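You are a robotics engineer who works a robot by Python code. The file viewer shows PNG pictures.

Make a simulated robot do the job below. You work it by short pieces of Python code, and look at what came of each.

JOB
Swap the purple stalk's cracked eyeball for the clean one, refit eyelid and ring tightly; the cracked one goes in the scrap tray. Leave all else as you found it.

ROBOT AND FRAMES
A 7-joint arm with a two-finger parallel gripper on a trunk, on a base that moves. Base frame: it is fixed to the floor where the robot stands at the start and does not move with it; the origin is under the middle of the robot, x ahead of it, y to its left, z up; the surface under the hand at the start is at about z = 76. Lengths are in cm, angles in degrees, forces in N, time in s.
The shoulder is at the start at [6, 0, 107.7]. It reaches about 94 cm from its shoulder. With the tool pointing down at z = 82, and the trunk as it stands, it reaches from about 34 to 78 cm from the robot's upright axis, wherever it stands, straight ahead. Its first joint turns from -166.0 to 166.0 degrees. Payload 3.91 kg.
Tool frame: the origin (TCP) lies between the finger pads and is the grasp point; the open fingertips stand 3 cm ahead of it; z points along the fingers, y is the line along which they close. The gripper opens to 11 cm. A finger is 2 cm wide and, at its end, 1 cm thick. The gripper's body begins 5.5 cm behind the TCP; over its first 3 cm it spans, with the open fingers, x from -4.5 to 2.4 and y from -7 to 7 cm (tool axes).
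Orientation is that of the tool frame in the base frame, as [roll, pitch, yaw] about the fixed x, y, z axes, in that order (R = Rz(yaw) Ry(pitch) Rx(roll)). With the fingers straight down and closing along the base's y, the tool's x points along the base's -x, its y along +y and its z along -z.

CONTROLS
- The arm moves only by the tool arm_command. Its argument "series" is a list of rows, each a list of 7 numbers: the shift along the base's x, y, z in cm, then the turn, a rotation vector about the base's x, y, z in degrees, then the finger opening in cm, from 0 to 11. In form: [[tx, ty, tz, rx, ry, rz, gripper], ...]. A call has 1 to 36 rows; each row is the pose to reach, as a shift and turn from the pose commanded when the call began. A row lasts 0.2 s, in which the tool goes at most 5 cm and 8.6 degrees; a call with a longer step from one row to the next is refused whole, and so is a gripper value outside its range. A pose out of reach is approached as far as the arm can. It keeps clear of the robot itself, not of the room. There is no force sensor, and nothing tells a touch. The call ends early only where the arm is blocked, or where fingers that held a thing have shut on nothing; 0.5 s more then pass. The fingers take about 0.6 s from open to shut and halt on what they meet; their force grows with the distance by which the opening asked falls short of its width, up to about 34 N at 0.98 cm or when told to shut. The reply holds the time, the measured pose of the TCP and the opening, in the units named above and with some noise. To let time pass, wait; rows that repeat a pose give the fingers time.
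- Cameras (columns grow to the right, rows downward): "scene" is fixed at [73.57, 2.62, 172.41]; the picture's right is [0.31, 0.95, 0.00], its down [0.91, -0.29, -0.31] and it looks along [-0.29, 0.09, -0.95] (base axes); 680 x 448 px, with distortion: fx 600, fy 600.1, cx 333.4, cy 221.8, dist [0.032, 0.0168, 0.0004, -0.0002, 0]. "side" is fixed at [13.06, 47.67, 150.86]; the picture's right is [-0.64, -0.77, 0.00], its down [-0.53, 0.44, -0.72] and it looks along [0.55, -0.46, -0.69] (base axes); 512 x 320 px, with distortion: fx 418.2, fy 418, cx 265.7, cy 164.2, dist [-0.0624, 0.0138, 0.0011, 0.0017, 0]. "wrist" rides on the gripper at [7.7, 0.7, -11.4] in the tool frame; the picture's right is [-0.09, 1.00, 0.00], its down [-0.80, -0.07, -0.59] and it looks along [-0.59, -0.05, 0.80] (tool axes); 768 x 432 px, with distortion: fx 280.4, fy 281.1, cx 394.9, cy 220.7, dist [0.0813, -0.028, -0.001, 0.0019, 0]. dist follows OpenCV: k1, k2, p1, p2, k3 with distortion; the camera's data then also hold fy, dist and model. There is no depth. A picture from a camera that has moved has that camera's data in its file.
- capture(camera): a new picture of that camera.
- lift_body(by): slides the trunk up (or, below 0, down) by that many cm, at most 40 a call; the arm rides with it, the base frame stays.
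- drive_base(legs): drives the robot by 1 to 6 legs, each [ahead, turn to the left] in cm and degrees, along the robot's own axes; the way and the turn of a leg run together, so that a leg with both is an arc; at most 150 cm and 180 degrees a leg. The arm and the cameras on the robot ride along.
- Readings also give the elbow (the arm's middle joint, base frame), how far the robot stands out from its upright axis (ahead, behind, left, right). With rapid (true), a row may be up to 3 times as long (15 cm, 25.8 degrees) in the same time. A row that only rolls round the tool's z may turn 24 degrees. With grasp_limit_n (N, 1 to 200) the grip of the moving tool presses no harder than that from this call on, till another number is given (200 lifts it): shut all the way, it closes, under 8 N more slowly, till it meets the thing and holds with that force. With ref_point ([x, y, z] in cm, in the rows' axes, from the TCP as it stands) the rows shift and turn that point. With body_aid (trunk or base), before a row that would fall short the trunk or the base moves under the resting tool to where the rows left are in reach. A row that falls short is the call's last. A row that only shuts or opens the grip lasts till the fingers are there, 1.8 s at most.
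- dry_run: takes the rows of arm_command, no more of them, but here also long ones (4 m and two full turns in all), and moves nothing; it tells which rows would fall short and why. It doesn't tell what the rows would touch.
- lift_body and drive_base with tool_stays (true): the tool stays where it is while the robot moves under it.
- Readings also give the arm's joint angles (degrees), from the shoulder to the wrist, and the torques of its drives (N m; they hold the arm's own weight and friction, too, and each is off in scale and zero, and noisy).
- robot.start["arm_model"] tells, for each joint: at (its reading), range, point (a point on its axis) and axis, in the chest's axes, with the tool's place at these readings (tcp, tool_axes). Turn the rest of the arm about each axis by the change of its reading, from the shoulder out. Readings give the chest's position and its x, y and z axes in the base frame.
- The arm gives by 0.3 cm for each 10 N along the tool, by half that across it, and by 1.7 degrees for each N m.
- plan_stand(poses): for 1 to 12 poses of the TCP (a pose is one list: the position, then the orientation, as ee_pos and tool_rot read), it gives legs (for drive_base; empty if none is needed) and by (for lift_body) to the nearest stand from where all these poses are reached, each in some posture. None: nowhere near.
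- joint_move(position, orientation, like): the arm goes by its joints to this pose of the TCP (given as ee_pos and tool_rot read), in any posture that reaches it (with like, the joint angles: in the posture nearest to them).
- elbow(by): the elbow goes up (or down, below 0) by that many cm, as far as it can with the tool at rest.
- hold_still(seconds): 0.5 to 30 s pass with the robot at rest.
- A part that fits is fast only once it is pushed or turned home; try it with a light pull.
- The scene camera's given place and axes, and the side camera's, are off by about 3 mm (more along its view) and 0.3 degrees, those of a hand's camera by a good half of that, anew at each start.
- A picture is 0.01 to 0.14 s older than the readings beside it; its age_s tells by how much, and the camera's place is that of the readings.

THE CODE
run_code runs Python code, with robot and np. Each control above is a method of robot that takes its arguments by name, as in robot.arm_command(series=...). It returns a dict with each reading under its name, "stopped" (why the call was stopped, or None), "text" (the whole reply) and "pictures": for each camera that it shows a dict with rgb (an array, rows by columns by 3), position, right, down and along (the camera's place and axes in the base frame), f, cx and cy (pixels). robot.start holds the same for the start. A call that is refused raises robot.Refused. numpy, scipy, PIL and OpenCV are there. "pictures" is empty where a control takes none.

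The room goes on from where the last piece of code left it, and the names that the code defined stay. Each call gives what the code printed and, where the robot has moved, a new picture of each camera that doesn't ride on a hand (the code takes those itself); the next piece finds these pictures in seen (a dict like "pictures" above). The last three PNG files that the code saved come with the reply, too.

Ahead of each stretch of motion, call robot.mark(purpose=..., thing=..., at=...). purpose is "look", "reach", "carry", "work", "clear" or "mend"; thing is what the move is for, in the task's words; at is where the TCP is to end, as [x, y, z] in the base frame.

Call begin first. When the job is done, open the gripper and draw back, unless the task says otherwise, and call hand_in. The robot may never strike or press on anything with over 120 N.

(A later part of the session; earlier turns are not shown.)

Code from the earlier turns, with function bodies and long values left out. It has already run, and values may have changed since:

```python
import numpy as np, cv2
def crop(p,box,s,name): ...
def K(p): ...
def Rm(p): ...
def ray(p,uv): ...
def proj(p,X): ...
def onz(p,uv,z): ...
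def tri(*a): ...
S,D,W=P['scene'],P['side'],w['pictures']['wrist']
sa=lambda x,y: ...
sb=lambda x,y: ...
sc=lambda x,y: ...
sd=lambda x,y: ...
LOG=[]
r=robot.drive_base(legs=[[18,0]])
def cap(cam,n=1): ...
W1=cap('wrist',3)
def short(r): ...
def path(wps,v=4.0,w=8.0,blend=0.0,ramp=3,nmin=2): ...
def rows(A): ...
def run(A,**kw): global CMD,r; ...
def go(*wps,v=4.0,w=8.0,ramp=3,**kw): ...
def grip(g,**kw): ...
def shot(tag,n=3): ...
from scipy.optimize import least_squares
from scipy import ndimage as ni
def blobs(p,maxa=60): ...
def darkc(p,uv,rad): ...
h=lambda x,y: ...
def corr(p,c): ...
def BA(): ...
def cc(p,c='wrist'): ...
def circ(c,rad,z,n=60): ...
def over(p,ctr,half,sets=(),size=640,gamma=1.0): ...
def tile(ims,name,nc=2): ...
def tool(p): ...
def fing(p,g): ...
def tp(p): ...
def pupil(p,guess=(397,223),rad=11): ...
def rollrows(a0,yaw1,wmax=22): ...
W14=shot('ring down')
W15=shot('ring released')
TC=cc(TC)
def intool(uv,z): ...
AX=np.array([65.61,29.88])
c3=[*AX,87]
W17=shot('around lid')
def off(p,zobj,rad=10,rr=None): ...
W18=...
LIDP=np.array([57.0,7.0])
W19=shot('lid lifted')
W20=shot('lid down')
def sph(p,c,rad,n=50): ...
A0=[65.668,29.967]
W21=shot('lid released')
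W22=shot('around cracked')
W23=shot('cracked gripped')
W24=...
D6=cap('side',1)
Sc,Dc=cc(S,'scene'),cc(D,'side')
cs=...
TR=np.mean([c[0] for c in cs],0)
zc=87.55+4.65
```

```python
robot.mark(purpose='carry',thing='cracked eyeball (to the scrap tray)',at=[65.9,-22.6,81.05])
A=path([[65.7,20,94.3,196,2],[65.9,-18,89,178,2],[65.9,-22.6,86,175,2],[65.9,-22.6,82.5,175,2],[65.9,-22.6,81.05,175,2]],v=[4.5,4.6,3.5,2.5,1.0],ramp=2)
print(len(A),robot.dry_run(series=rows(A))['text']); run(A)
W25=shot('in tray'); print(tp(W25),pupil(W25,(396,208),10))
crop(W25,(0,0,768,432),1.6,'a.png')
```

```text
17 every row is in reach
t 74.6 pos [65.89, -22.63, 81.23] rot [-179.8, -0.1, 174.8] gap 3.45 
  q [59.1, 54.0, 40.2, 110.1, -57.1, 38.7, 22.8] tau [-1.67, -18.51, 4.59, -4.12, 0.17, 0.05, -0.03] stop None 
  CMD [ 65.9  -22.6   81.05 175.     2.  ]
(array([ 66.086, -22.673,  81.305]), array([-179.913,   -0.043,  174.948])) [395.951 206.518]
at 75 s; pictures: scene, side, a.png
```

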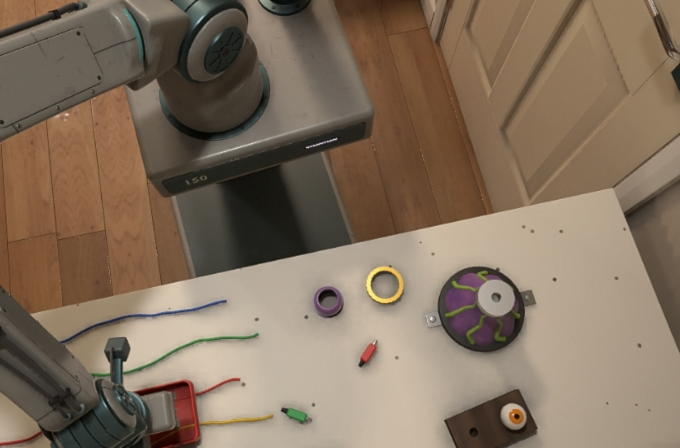

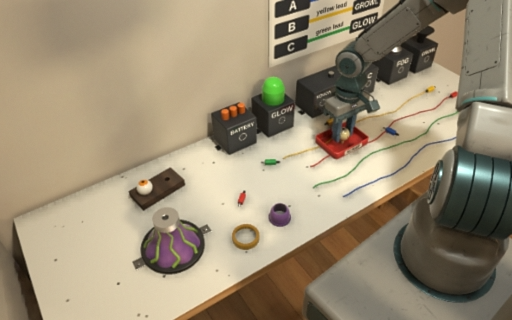

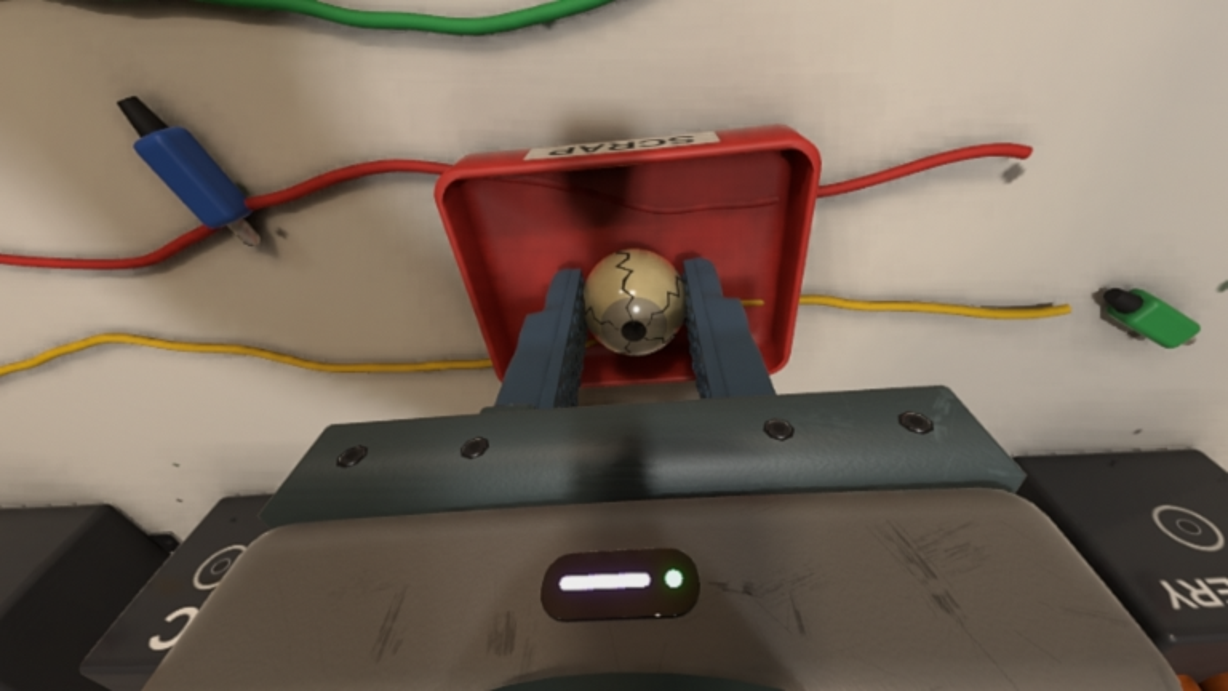

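```python
robot.mark(purpose='clear',thing='cracked eyeball',at=[65.9,-22.6,86])
grip(5.8)
EY=np.array([81.96,27.35])
robot.mark(purpose='reach',thing='clean eyeball',at=[*EY,81.35])
A=path([[65.9,-22.6,87,175,5.8],[68,-15,91,179,5.8],[80,21,90.5,197,5.8],[*EY,88.5,200,5.8],[*EY,85.5,200,5.8]],v=[3,4.5,4.6,3.5,2],ramp=2)
print(len(A),robot.dry_run(series=rows(A))['text']); run(A)
W26=shot('above clean'); print(tp(W26)); o=off(W26,81.33,8)
crop(W26,(0,0,768,432),1.6,'a.png')
```

```text
t 75.1 pos [65.89, -22.66, 81.13] rot [-179.8, -0.1, 174.8] gap 5.8 
  q [59.0, 54.0, 40.1, 110.1, -57.2, 38.6, 22.9] tau [-1.19, -19.81, 5.21, -3.63, 0.08, 0.02, 0.06] stop None 
  CMD [ 65.9  -22.6   81.05 175.     5.8 ]
18 every row is in reach
t 79.2 pos [81.9, 27.37, 85.59] rot [-180.0, -0.1, -160.4] gap 5.8 
  q [-0.6, 68.3, 49.3, 70.1, -51.8, 63.8, 33.6] tau [-1.07, -25.37, 6.33, -4.95, 0.12, 0.03, 0.08] stop None 
  CMD [ 81.96  27.35  85.5  200.     5.8 ]
(array([82.08 , 27.428, 85.701]), array([-179.968,   -0.145, -160.315]))
uv [397.076 169.604] tool [-0.018  0.025  4.315] world [81.989 27.423 81.33 ]
at 79 s; pictures: scene, side, a.png
```

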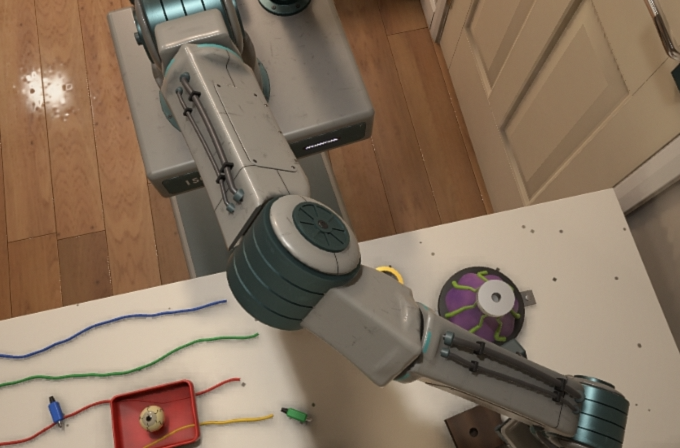

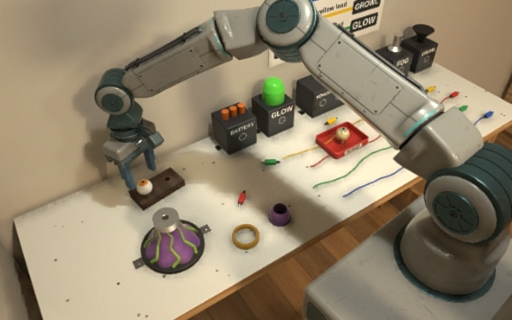

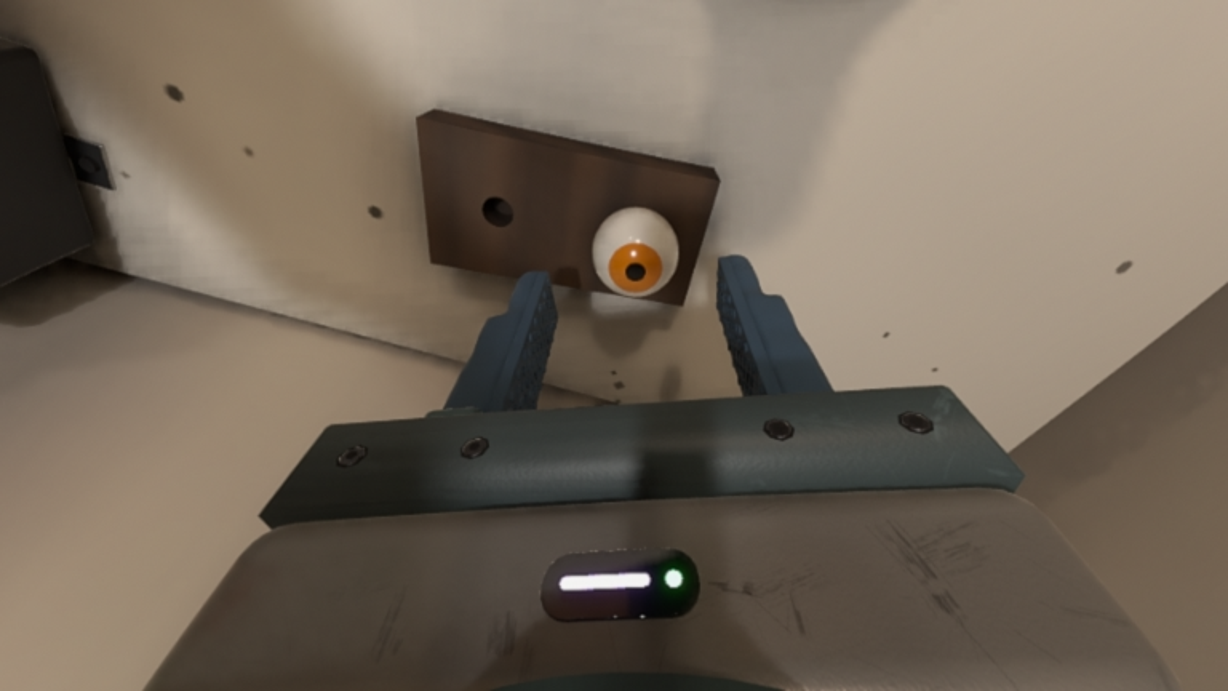

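```python
EY=np.array([82.0,27.41])
go([*EY,81.3,200,5.6],v=1.8,ramp=2)
W27=shot('around clean'); print(tp(W27)); o=off(W27,81.33,10)
if np.hypot(*o[:2])<0.2:
    grip(2.0,grasp_limit_n=25); W28=shot('clean gripped'); off(W28,81.33,10)
    tile([over(cc(q),(397,195),90,gamma=.7) for q in (W27,W28,W23)],'a.png')
```

```text
t 80.6 pos [81.98, 27.47, 81.38] rot [-180.0, -0.2, -160.0] gap 5.51 
  q [-1.8, 71.9, 47.0, 68.9, -52.8, 60.7, 33.2] tau [-1.43, -25.35, 6.0, -4.7, 0.02, 0.03, 0.1] stop None 
  CMD [ 82.    27.41  81.3  200.     5.6 ]
(array([82.08 , 27.414, 81.482]), array([ 179.874,   -0.197, -159.773]))
uv [397.033 206.879] tool [0.025 0.009 0.101] world [82.003 27.442 81.33 ]
t 82.1 pos [82.0, 27.49, 81.43] rot [-180.0, -0.3, -160.0] gap 3.41 
  q [-1.9, 71.8, 47.0, 68.8, -52.8, 60.8, 33.1] tau [-1.37, -25.69, 5.85, -5.26, 0.08, 0.1, 0.04] stop None 
  CMD [ 82.    27.41  81.3  200.     2.  ]
uv [396.418 206.882] tool [-0.005 -0.024  0.149] world [82.065 27.439 81.33 ]
crop origin 307 105 scale 3.5555555555555554
crop origin 307 105 scale 3.5555555555555554
crop origin 307 105 scale 3.5555555555555554
at 82 s; pictures: scene, side, a.png
```

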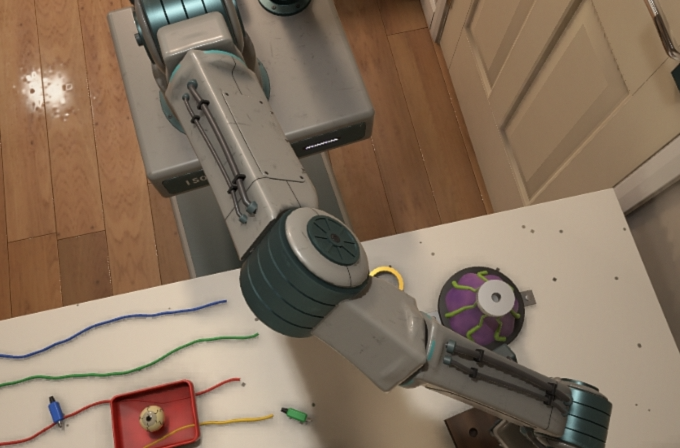

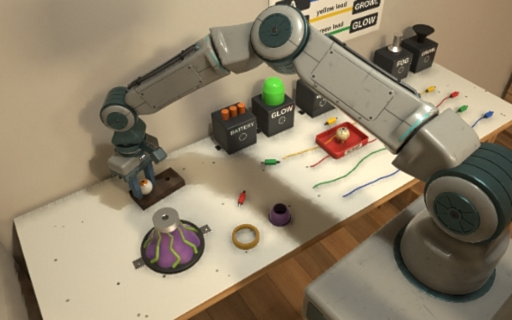

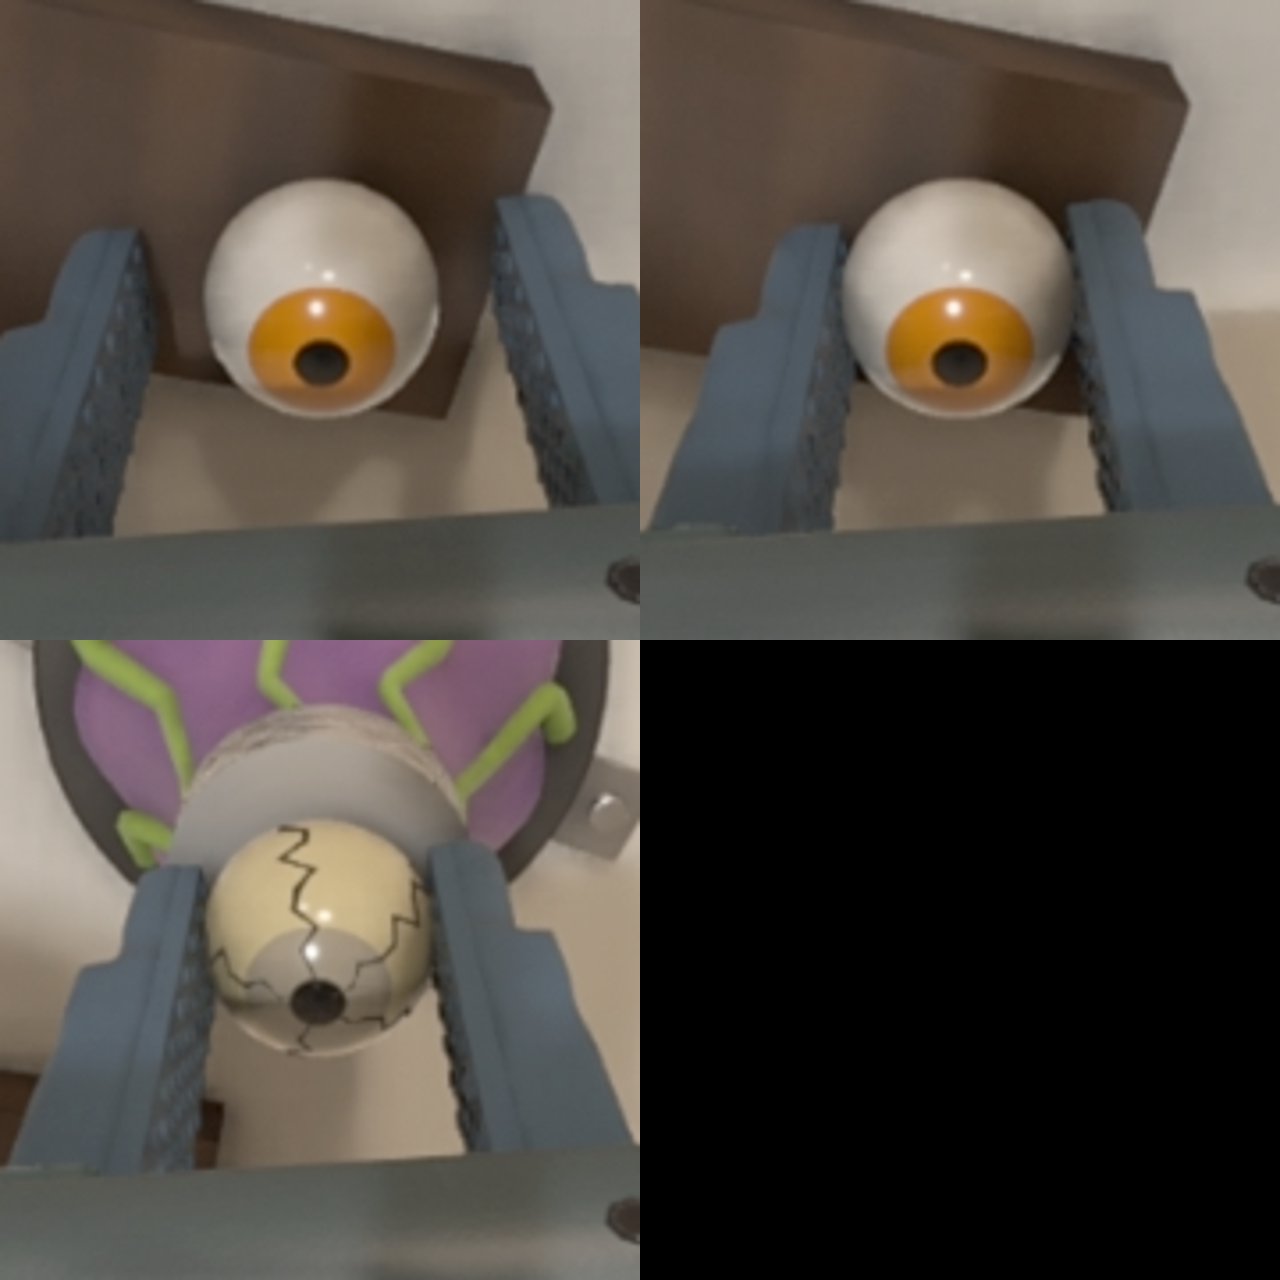

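```python
robot.mark(purpose='carry',thing='clean eyeball (into the stalk)',at=[65.68,29.87,89.35])
go([*EY,84,200,2],[81,27.6,89,200,2],[75,28.6,94.2,200,2],[65.68,29.87,94.2,200,2],[65.68,29.87,91.3,200,2],v=[1.1,3,3.5,3.2,1.3],ramp=2)
W29=shot('clean above hole'); print(tp(W29),pupil(W29,(396,208),10))
def tz(p,rr): return (rr['ee_pos'][2]+tp(p)[0][2])/2
def fitcirc(p,z,rad,angs,c0=(0,0),search=0.25,fixr=True,chan=None):
    # fit a circle (tool frame, plane z) to colour edges
    im=cv2.GaussianBlur(p['rgb'].astype(np.float32),(0,0),0.7); c=np.array(c0,float)
    for it in range(2):
        Q=[]
        for a in np.radians(angs):
            rs=np.linspace(rad-search,rad+search,41); d=np.array([np.cos(a),np.sin(a)])
            uv=proj(TC,np.c_[c+rs[:,None]*d,np.full(41,z)])
            v=np.stack([ni.map_coordinates(im[...,k],[uv[:,1],uv[:,0]],order=3,prefilter=False) for k in range(3)],1)
            g=np.gradient(v,axis=0); g=np.linalg.norm(g,axis=1) if chan is None else g@np.array(chan,float)
            i=np.argmax(g)
            if 1<i<39: Q.append(c+rs[i]*d)
        Q=np.array(Q)
        s=least_squares(lambda x:np.linalg.norm(Q-x[:2],axis=1)-(rad if fixr else x[2]),[*c,rad] if not fixr else c,loss='cauchy',f_scale=0.02); c=s.x[:2]
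    return s.x,len(Q),np.median(np.abs(s.fun))
e24=[e for e in LOG if e['tag']=='cracked lifted'][0]
print('lifted',fitcirc(W24,tz(W24,e24['r'])-85.96,2.56,np.r_[50:125:3,-125:-50:3],fixr=False),fitcirc(W24,tz(W24,e24['r'])-85.96,.62,np.r_[-120:120:6],c0=(.07,0),search=.15,fixr=False))
print('around',fitcirc(W22,89.40-85.96,2.56,np.r_[-120:120:3],fixr=False))
z=tz(W29,r)-85.96; f=fitcirc(W29,z,2.56,np.r_[-85:85:3]); print(z,f)
def TP(p): q=dict(TC); q['rgb']=p['rgb']; return q
tile([over(TP(W29),(397,175),70,[circ((0,0),2.56,z)],gamma=.8),over(TP(W23),(397,175),70,[circ((0,0),2.56,89.44-85.96)],gamma=.8),over(cc(cap('side',1),'side'),[*AX,88],24)],'a.png')
```

```text
t 85.4 pos [65.75, 29.72, 91.37] rot [-180.0, -0.3, -160.0] gap 3.41 
  q [1.8, 50.2, 53.8, 102.8, -49.6, 54.4, 53.7] tau [-1.72, -18.9, 5.85, -5.46, 0.06, 0.04, 0.04] stop None 
  CMD [ 65.68  29.87  91.3  200.     2.  ]
(array([65.669, 29.974, 91.629]), array([ 179.869,   -0.297, -159.723])) [396.38  207.015]
lifted (array([-0.037,  0.007,  2.619]), 47, np.float64(0.011402891942445148)) (array([0.04 , 0.009, 0.666]), 40, np.float64(0.006985661251822539))
around (array([ 0.046, -0.016,  2.625]), 71, np.float64(0.03747119867307802))
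5.539290696382267 (array([ 0.037, -0.019]), 55, np.float64(0.0350746128561914))
crop origin 327 105 scale 4.571428571428571
crop origin 327 105 scale 4.571428571428571
crop origin 140 186 scale 13.333333333333334
at 85 s; pictures: scene, side, a.png
```

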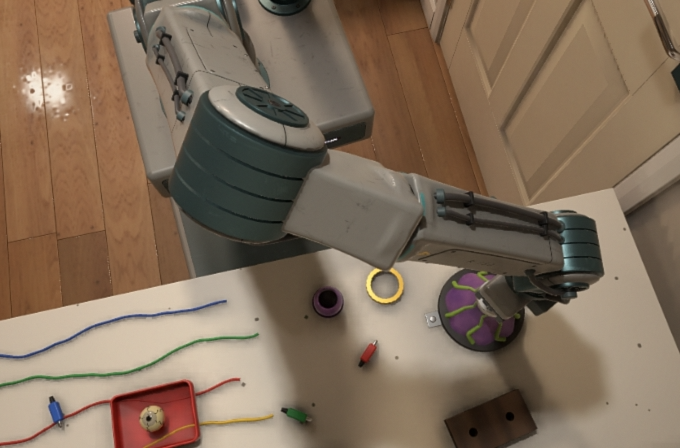

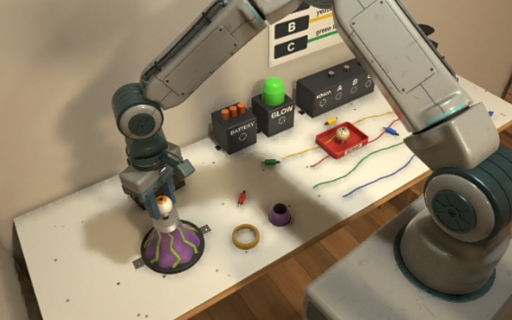

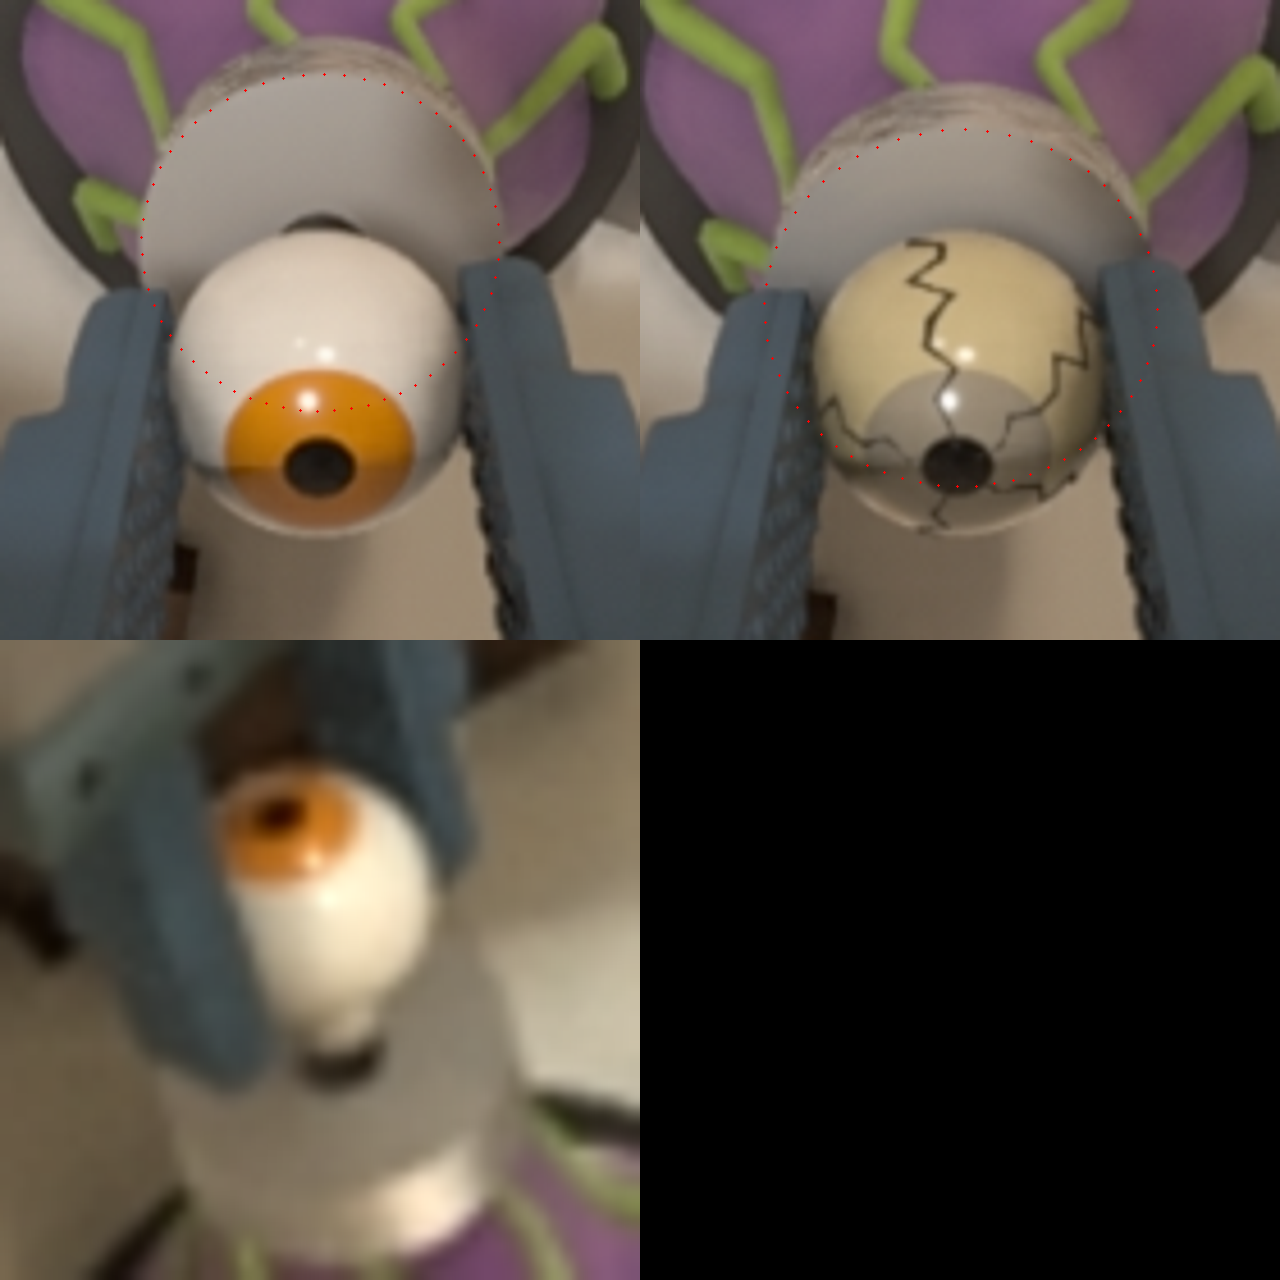

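```python
go([65.68,29.87,89.1,200,2],v=0.55,ramp=1)
W30=shot('clean seated'); print(tp(W30),pupil(W30,(396,208),10))
tile([over(TP(W30),(397,175),70,[circ((0,0),2.56,89.44-85.96)],gamma=.8),over(TP(W23),(397,175),70,[circ((0,0),2.56,89.44-85.96)],gamma=.8)],'a.png')
```

```text
t 86.8 pos [65.54, 29.88, 89.41] rot [179.8, 0.0, -159.9] gap 3.41 
  q [0.7, 51.8, 51.7, 103.1, -51.2, 52.0, 54.7] tau [-1.56, -16.27, 4.02, -3.57, 0.12, 0.52, 0.1] stop None 
  CMD [ 65.68  29.87  89.1  200.     2.  ]
(array([65.885, 29.997, 89.346]), array([ 179.602,   -0.073, -159.746])) [396.415 206.992]
crop origin 327 105 scale 4.571428571428571
crop origin 327 105 scale 4.571428571428571
at 87 s; pictures: scene, side, a.png
```

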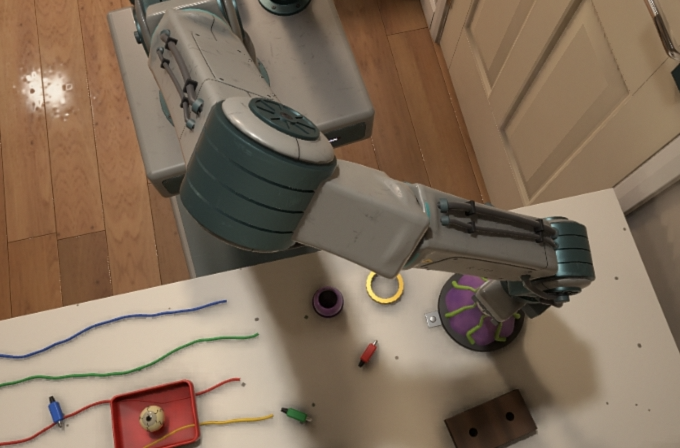

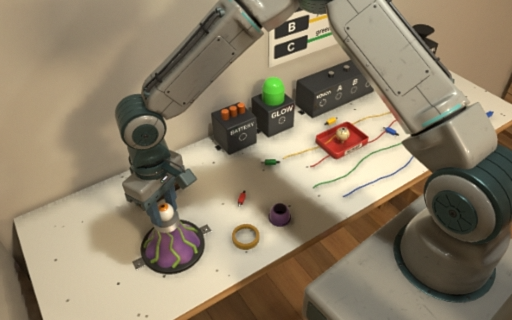

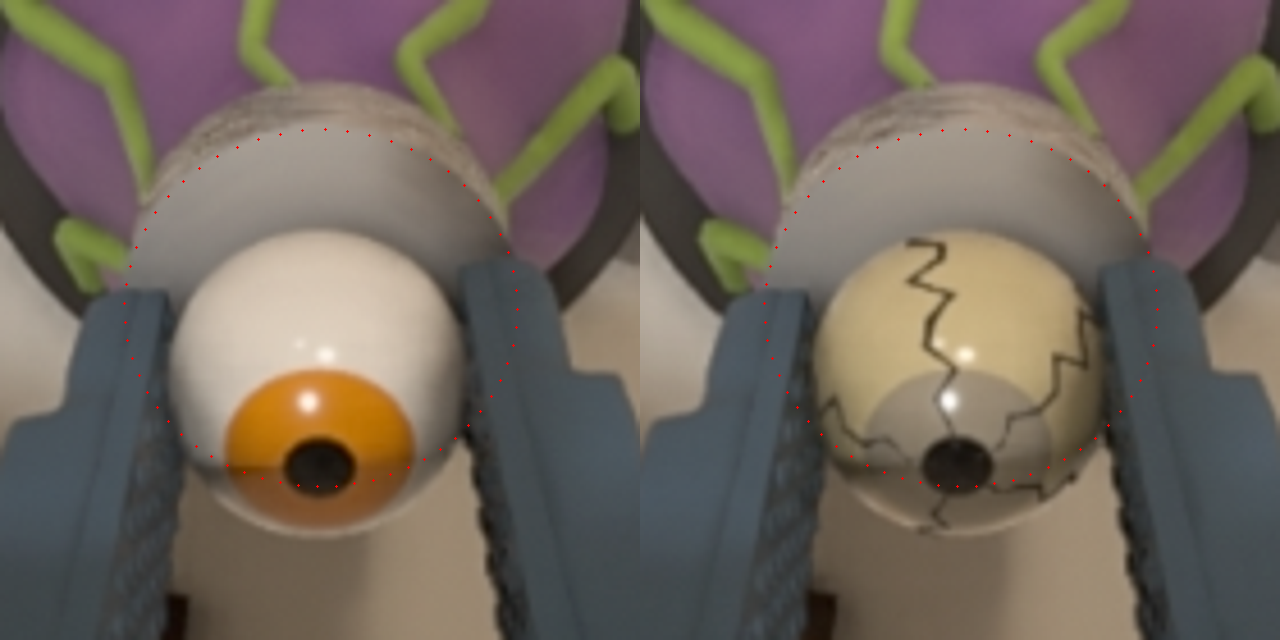

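```python
robot.mark(purpose='clear',thing='clean eyeball',at=[65.68,29.87,94])
grip(6.0); W31=shot('clean released'); print(pupil(W31,(396,208),10))
LP=np.array([57.13,7.04])
robot.mark(purpose='reach',thing='eyelid',at=[*LP,79.3])
go([65.68,29.87,94,200,6.2],[63.5,24,94.5,200,6.5],[57.6,8.5,86.5,200,6.5],[*LP,83.5,200,6.5],[*LP,79.3,200,6.5],v=[2.5,4,4.3,3,1.8],ramp=2)
W32=shot('around lid 2'); print(tp(W32))
for q in (W17,W18,W19,W20,W21,W32): print(fitcirc(q,0.4,1.48,np.r_[-100:100:5],c0=(-.1,0),search=.2,fixr=False))
tile([over(cc(q),(397,195),90,gamma=.7) for q in (W31,W32)]+[over(cc(cap('scene',1),'scene'),c3,32),over(cc(cap('side',1),'side'),c3,26)],'a.png')
```

```text
t 87.4 pos [65.53, 29.72, 89.06] rot [179.8, 0.0, -159.9] gap 6.02 
  q [0.7, 51.9, 51.6, 103.3, -51.4, 51.7, 54.8] tau [-1.62, -19.56, 5.92, -5.36, 0.08, 0.18, 0.03] stop None 
  CMD [ 65.68  29.87  89.1  200.     6.  ]
[398.216 211.238]
t 90.7 pos [57.03, 6.98, 79.39] rot [179.8, 0.0, -159.9] gap 6.33 
  q [19.3, 46.8, 34.5, 135.4, -82.4, 24.5, 67.4] tau [-1.51, -15.67, 3.23, -2.31, 0.08, 0.15, 0.01] stop None 
  CMD [ 57.13   7.04  79.3  200.     6.5 ]
(array([57.207,  7.009, 79.468]), array([ 179.686,    0.017, -159.74 ]))
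(array([-0.152, -0.013,  1.538]), 35, np.float64(0.0206820936022023))
(array([-0.201, -0.147,  1.44 ]), 34, np.float64(0.02580936468908135))
(array([-0.11 , -0.033,  1.498]), 40, np.float64(0.01448037007985703))
(array([-0.125, -0.019,  1.494]), 40, np.float64(0.00833461063858032))
(array([-0.111, -0.02 ,  1.51 ]), 40, np.float64(0.00503446447513789))
(array([-0.043,  0.037,  1.508]), 40, np.float64(0.00528833888678526))
crop origin 307 105 scale 3.5555555555555554
crop origin 307 105 scale 3.5555555555555554
crop origin 465 263 scale 10.0
crop origin 139 188 scale 12.307692307692308
at 91 s; pictures: scene, side, a.png
```

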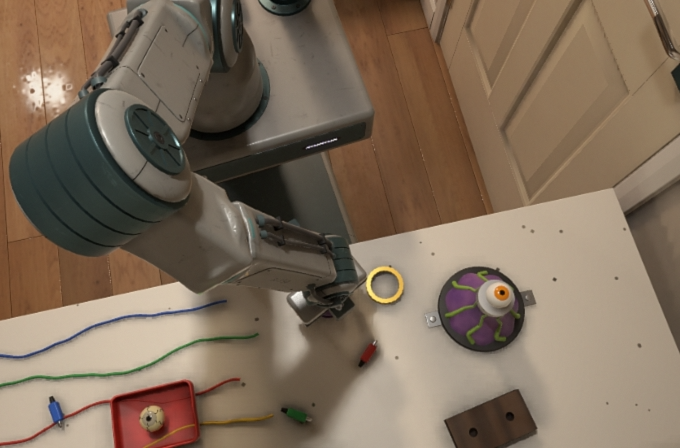

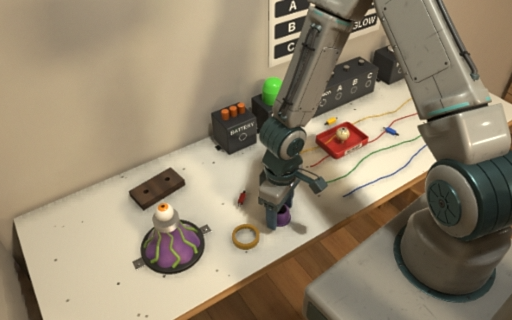

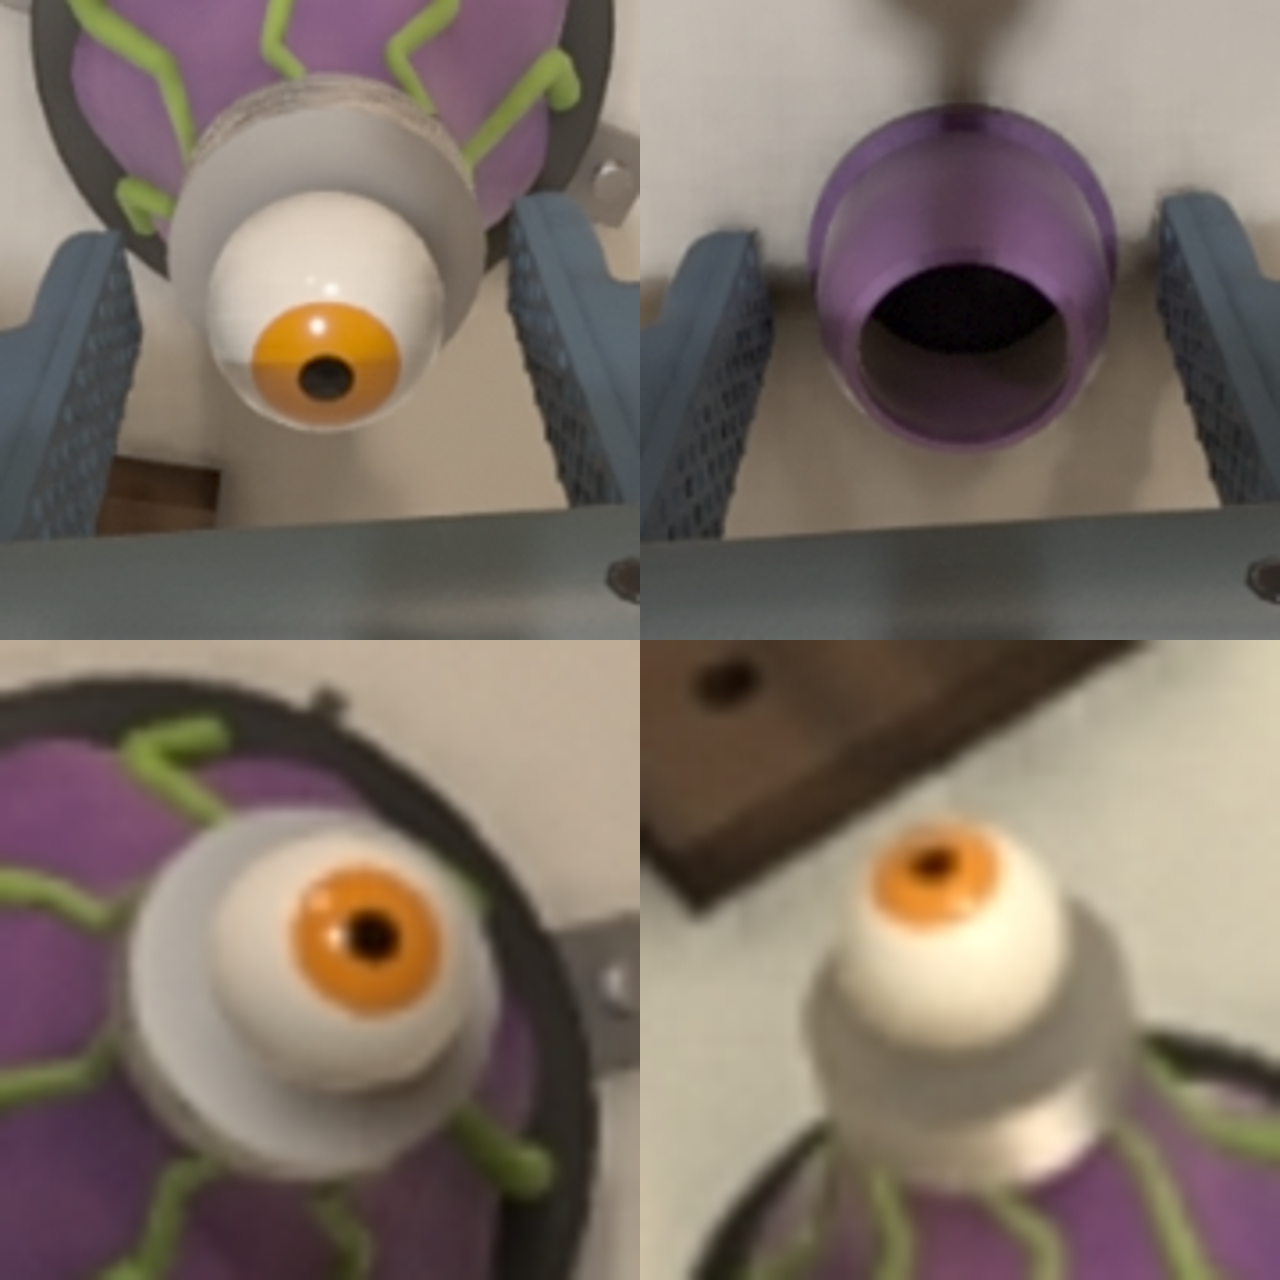

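```python
grip(3.0,grasp_limit_n=20); W33=shot('lid gripped 2')
print(fitcirc(W33,0.36,1.48,np.r_[-100:100:5],c0=(-.05,0),search=.2,fixr=False))
robot.mark(purpose='carry',thing='eyelid (over the clean eyeball)',at=[65.67,29.89,89.3])
go([*LP,82.5,200,3],[58.5,11,90,200,3],[63,22.5,95.3,200,3],[65.67,29.89,95.3,200,3],[65.67,29.89,93.0,200,3],v=[2.2,4,4,3,1.3],ramp=2)
W34=shot('lid above'); print(tp(W34))
z=tz(W34,r)-85.96
print(z,'collar',fitcirc(W34,z,2.61,np.r_[45:90:3,-90:-45:3]),'lid',fitcirc(W34,0.36,1.5,np.r_[-100:100:5],c0=(-.05,0),search=.2,fixr=False))
tile([over(TP(W34),(397,170),75,[circ((0,0),2.58,z),circ((0,0),1.5,.36),sph(TC,[0,0,z-1.6],1.76)],gamma=.8,size=800),over(cc(cap('side',1),'side'),[*AX,89],28,size=800)],'a.png')
```

```text
t 91.6 pos [57.02, 7.05, 79.45] rot [179.9, 0.0, -160.2] gap 4.43 
  q [19.2, 46.7, 34.5, 135.5, -82.5, 24.4, 67.9] tau [-1.13, -16.21, 3.48, -2.06, 0.12, 0.1, 0.03] stop None 
  CMD [ 57.13   7.04  79.3  200.     3.  ]
(array([-0.055, -0.024,  1.487]), 40, np.float64(0.006453047036875326))
t 94.8 pos [65.57, 29.9, 93.01] rot [179.8, 0.0, -160.2] gap 4.42 
  q [2.3, 48.4, 54.5, 102.6, -47.5, 55.2, 52.6] tau [-1.09, -19.17, 6.01, -5.61, 0.04, 0.11, 0.03] stop None 
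  CMD [ 65.67  29.89  93.   200.     3.  ]
(array([65.676, 29.909, 92.997]), array([ 179.704,   -0.063, -160.124]))
7.04357198173075 collar (array([ 0.079, -0.037]), 30, np.float64(0.018320340307695915)) lid (array([-0.072, -0.034,  1.511]), 39, np.float64(0.012650659654660723))
crop origin 322 95 scale 5.333333333333333
crop origin 135 179 scale 14.285714285714286
at 95 s; pictures: scene, side, a.png
```

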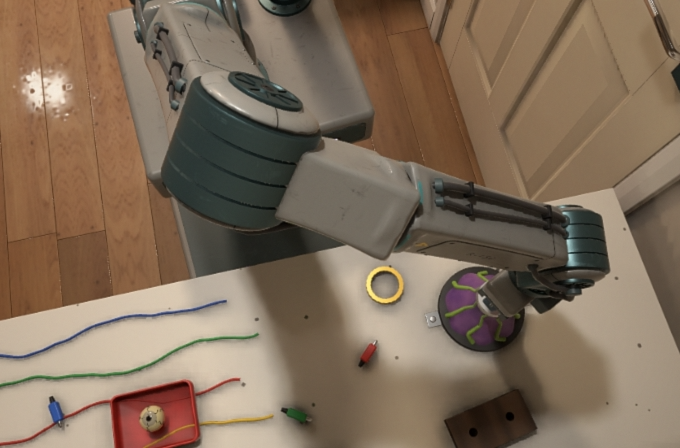

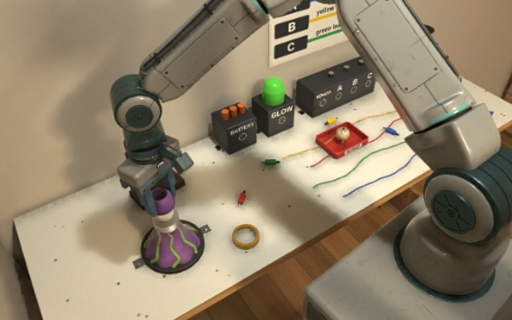

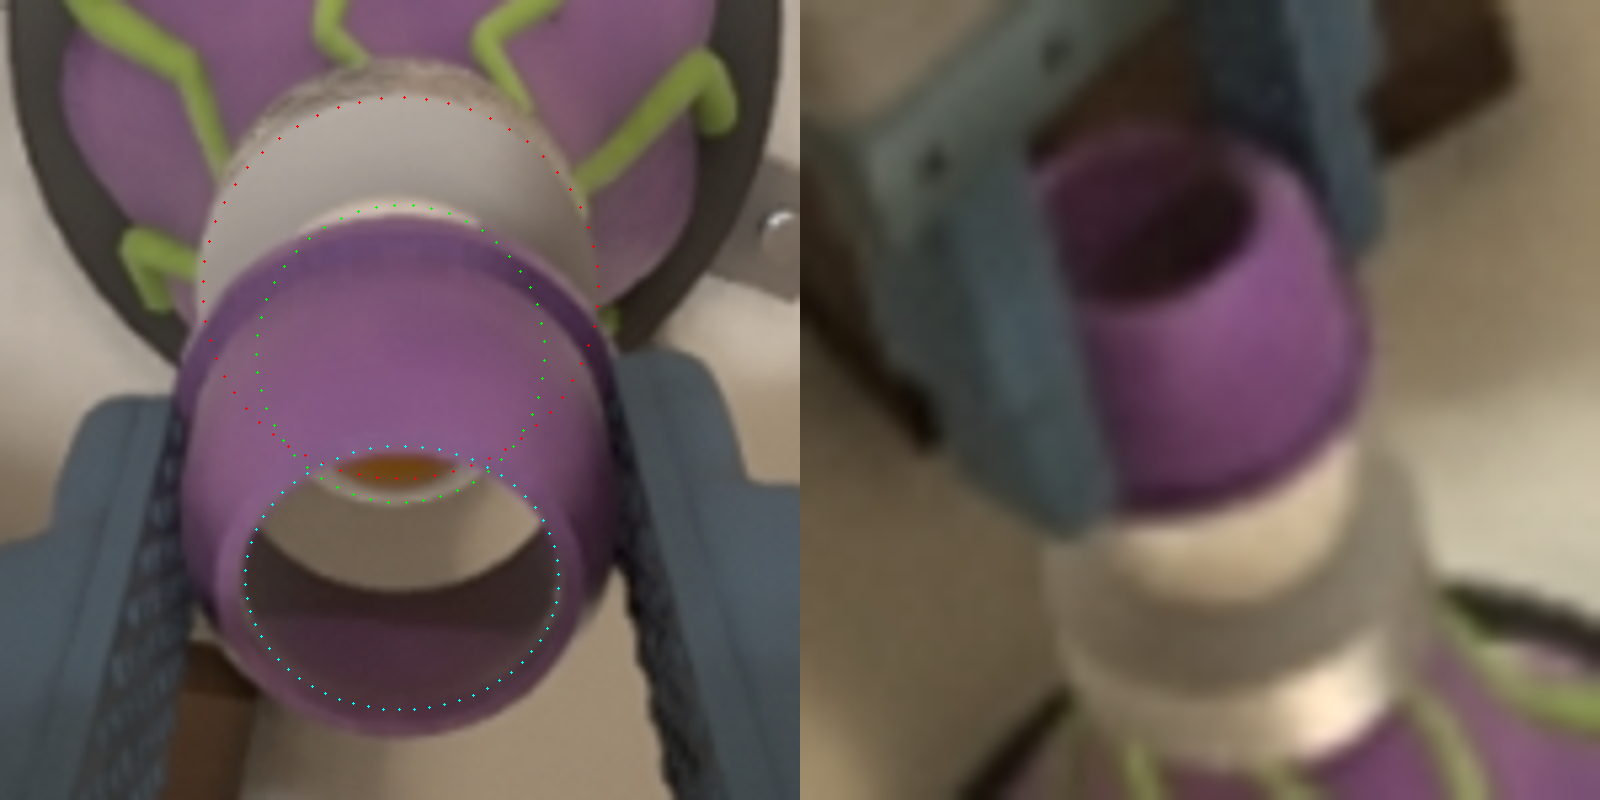

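```python
go([65.6,29.86,92.0,200,3],[65.6,29.86,89.22,200,3],v=[1.0,0.7],ramp=1)
W35=shot('lid seated'); print(tp(W35))
print('lid',fitcirc(W35,0.36,1.5,np.r_[-100:100:5],c0=(-.05,0),search=.2,fixr=False)); off(W35,89.32)
tile([over(TP(q),(397,180),70,[circ((0,0),2.58,3.47)],gamma=.8,size=800) for q in (W35,W17)],'a.png')
```

```text
t 96.2 pos [65.59, 29.75, 89.51] rot [179.9, 0.1, -160.2] gap 4.43 
  q [0.2, 50.9, 50.9, 103.5, -50.2, 51.5, 54.5] tau [-1.18, -18.35, 4.92, -4.54, 0.03, -0.09, 0.02] stop None 
  CMD [ 65.6   29.86  89.22 200.     3.  ]
(array([65.769, 29.795, 89.469]), array([ 179.96 ,   -0.081, -160.089]))
lid (array([-0.397,  0.365,  1.507]), 30, np.float64(0.03587416505890073))
uv [397.245 208.675] tool [-0.131  0.007  0.169] world [65.8   29.824 89.32 ]
crop origin 327 110 scale 5.714285714285714
crop origin 327 110 scale 5.714285714285714
at 96 s; pictures: scene, side, a.png
```

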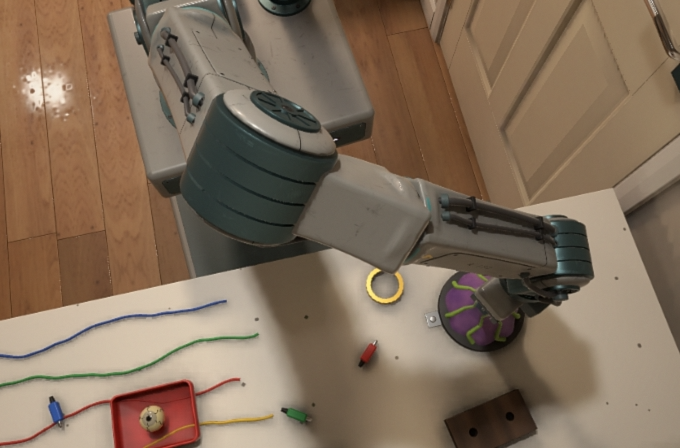

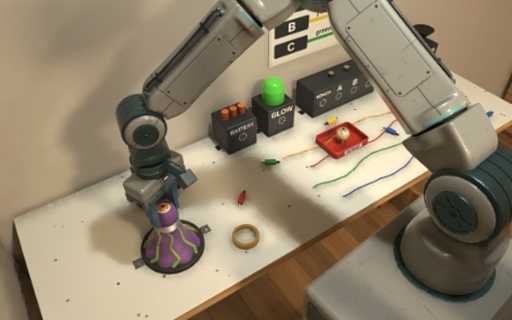

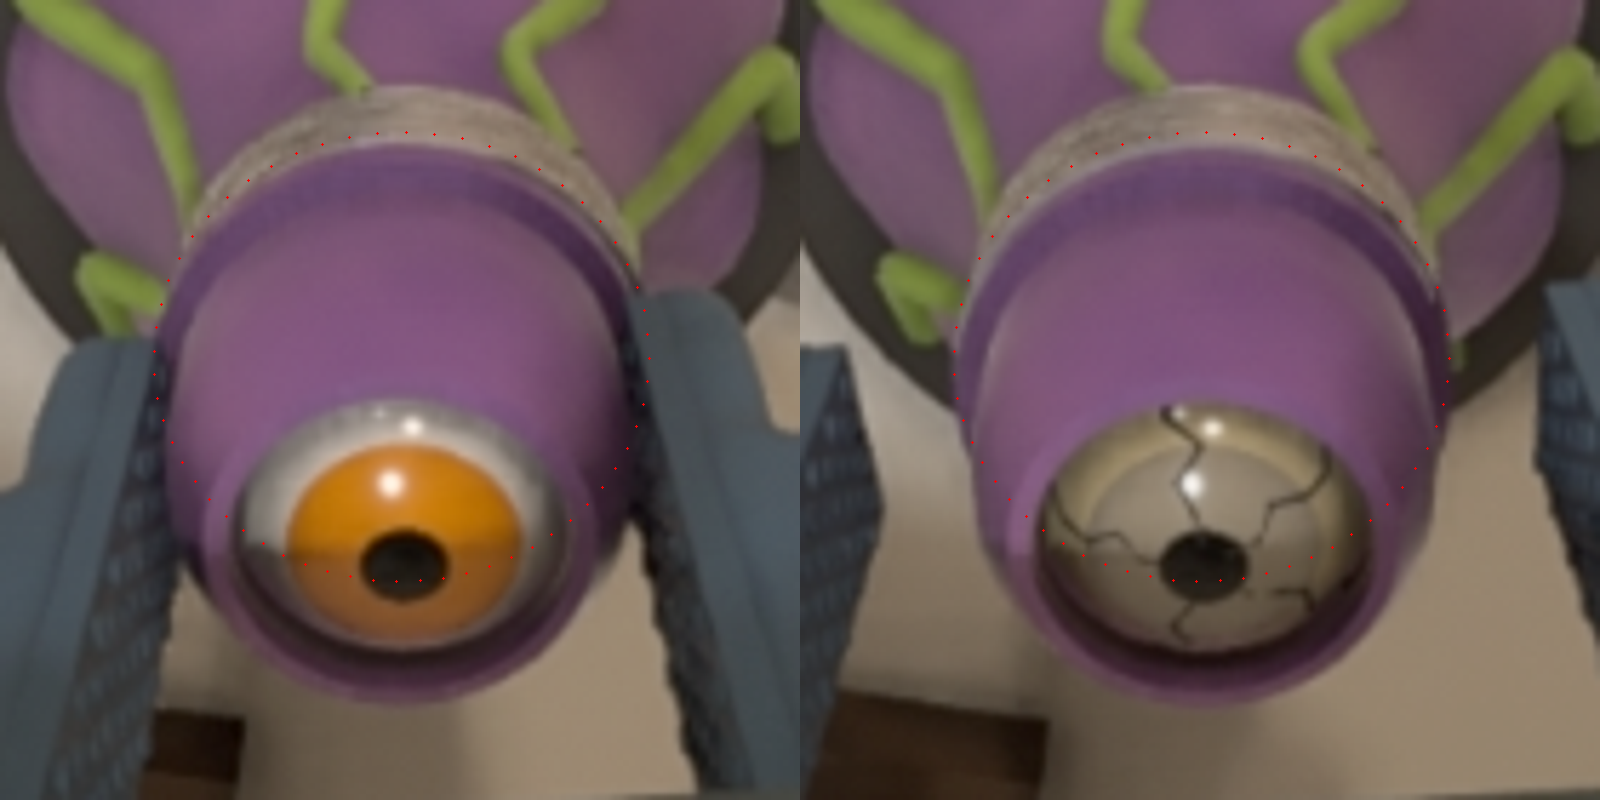

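```python
robot.mark(purpose='clear',thing='eyelid',at=[65.6,29.86,94])
grip(6.6); W36=shot('lid released 2')
RP=np.array([57.48,16.5])
robot.mark(purpose='reach',thing='ring',at=[*RP,79.0])
A=path([[65.6,29.86,94,220,7.6],[63,25,94.5,248,7.8],[58.3,17.8,90.5,296,7.8],[*RP,82,346,7.8],[*RP,79.02,350,7.8]],v=[2.5,4,4,3,1.6],w=8.4,ramp=2)
print(len(A),robot.dry_run(series=rows(A))['text']); run(A)
W37=shot('around ring 2'); print(tp(W37))
for q in (W14,W15,W37): print(fitcirc(q,1.8,2.33,np.r_[-85:85:3],search=.25,fixr=False,chan=(1,0,-1.3)),fitcirc(q,1.8,2.93,np.r_[125:235:3],search=.25,chan=(-1,0,1.3)))
tile([over(TP(q),(397,190),80,gamma=.8) for q in (W36,W37)]+[over(cc(cap('scene',1),'scene'),c3,32),over(cc(cap('side',1),'side'),c3,26)],'a.png')
```

```text
t 96.8 pos [65.61, 29.79, 89.33] rot [180.0, 0.1, -160.2] gap 6.62 
  q [0.1, 50.9, 50.8, 103.5, -50.3, 51.4, 54.6] tau [-0.76, -19.03, 5.99, -4.97, 0.14, 0.02, 0.01] stop None 
  CMD [ 65.6   29.86  89.22 200.     6.6 ]
22 every row is in reach
t 101.7 pos [57.49, 16.51, 79.09] rot [-179.8, 0.1, -10.1] gap 7.71 
  q [24.6, 67.8, 60.4, 129.2, -89.6, 53.3, -71.4] tau [-1.25, -16.95, 6.73, -1.03, 0.0, 0.02, 0.05] stop None 
  CMD [ 57.48  16.5   79.02 350.     7.8 ]
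(array([57.714, 16.593, 79.185]), array([-179.874,    0.096,  -10.117]))
(array([-0.063, -0.029,  2.329]), 57, np.float64(0.011911767920560923)) (array([-0.155, -0.039]), 37, np.float64(0.01300161579787229))
(array([-0.043, -0.013,  2.324]), 57, np.float64(0.007522923442519591)) (array([-0.142, -0.022]), 37, np.float64(0.010449826152622688))
(array([-0.132, -0.011,  2.307]), 57, np.float64(0.011261254866548054)) (array([-0.192,  0.029]), 37, np.float64(0.013735677994294093))
crop origin 317 110 scale 4.0
crop origin 317 110 scale 4.0
crop origin 465 263 scale 10.0
crop origin 139 188 scale 12.307692307692308
at 102 s; pictures: scene, side, a.png
```

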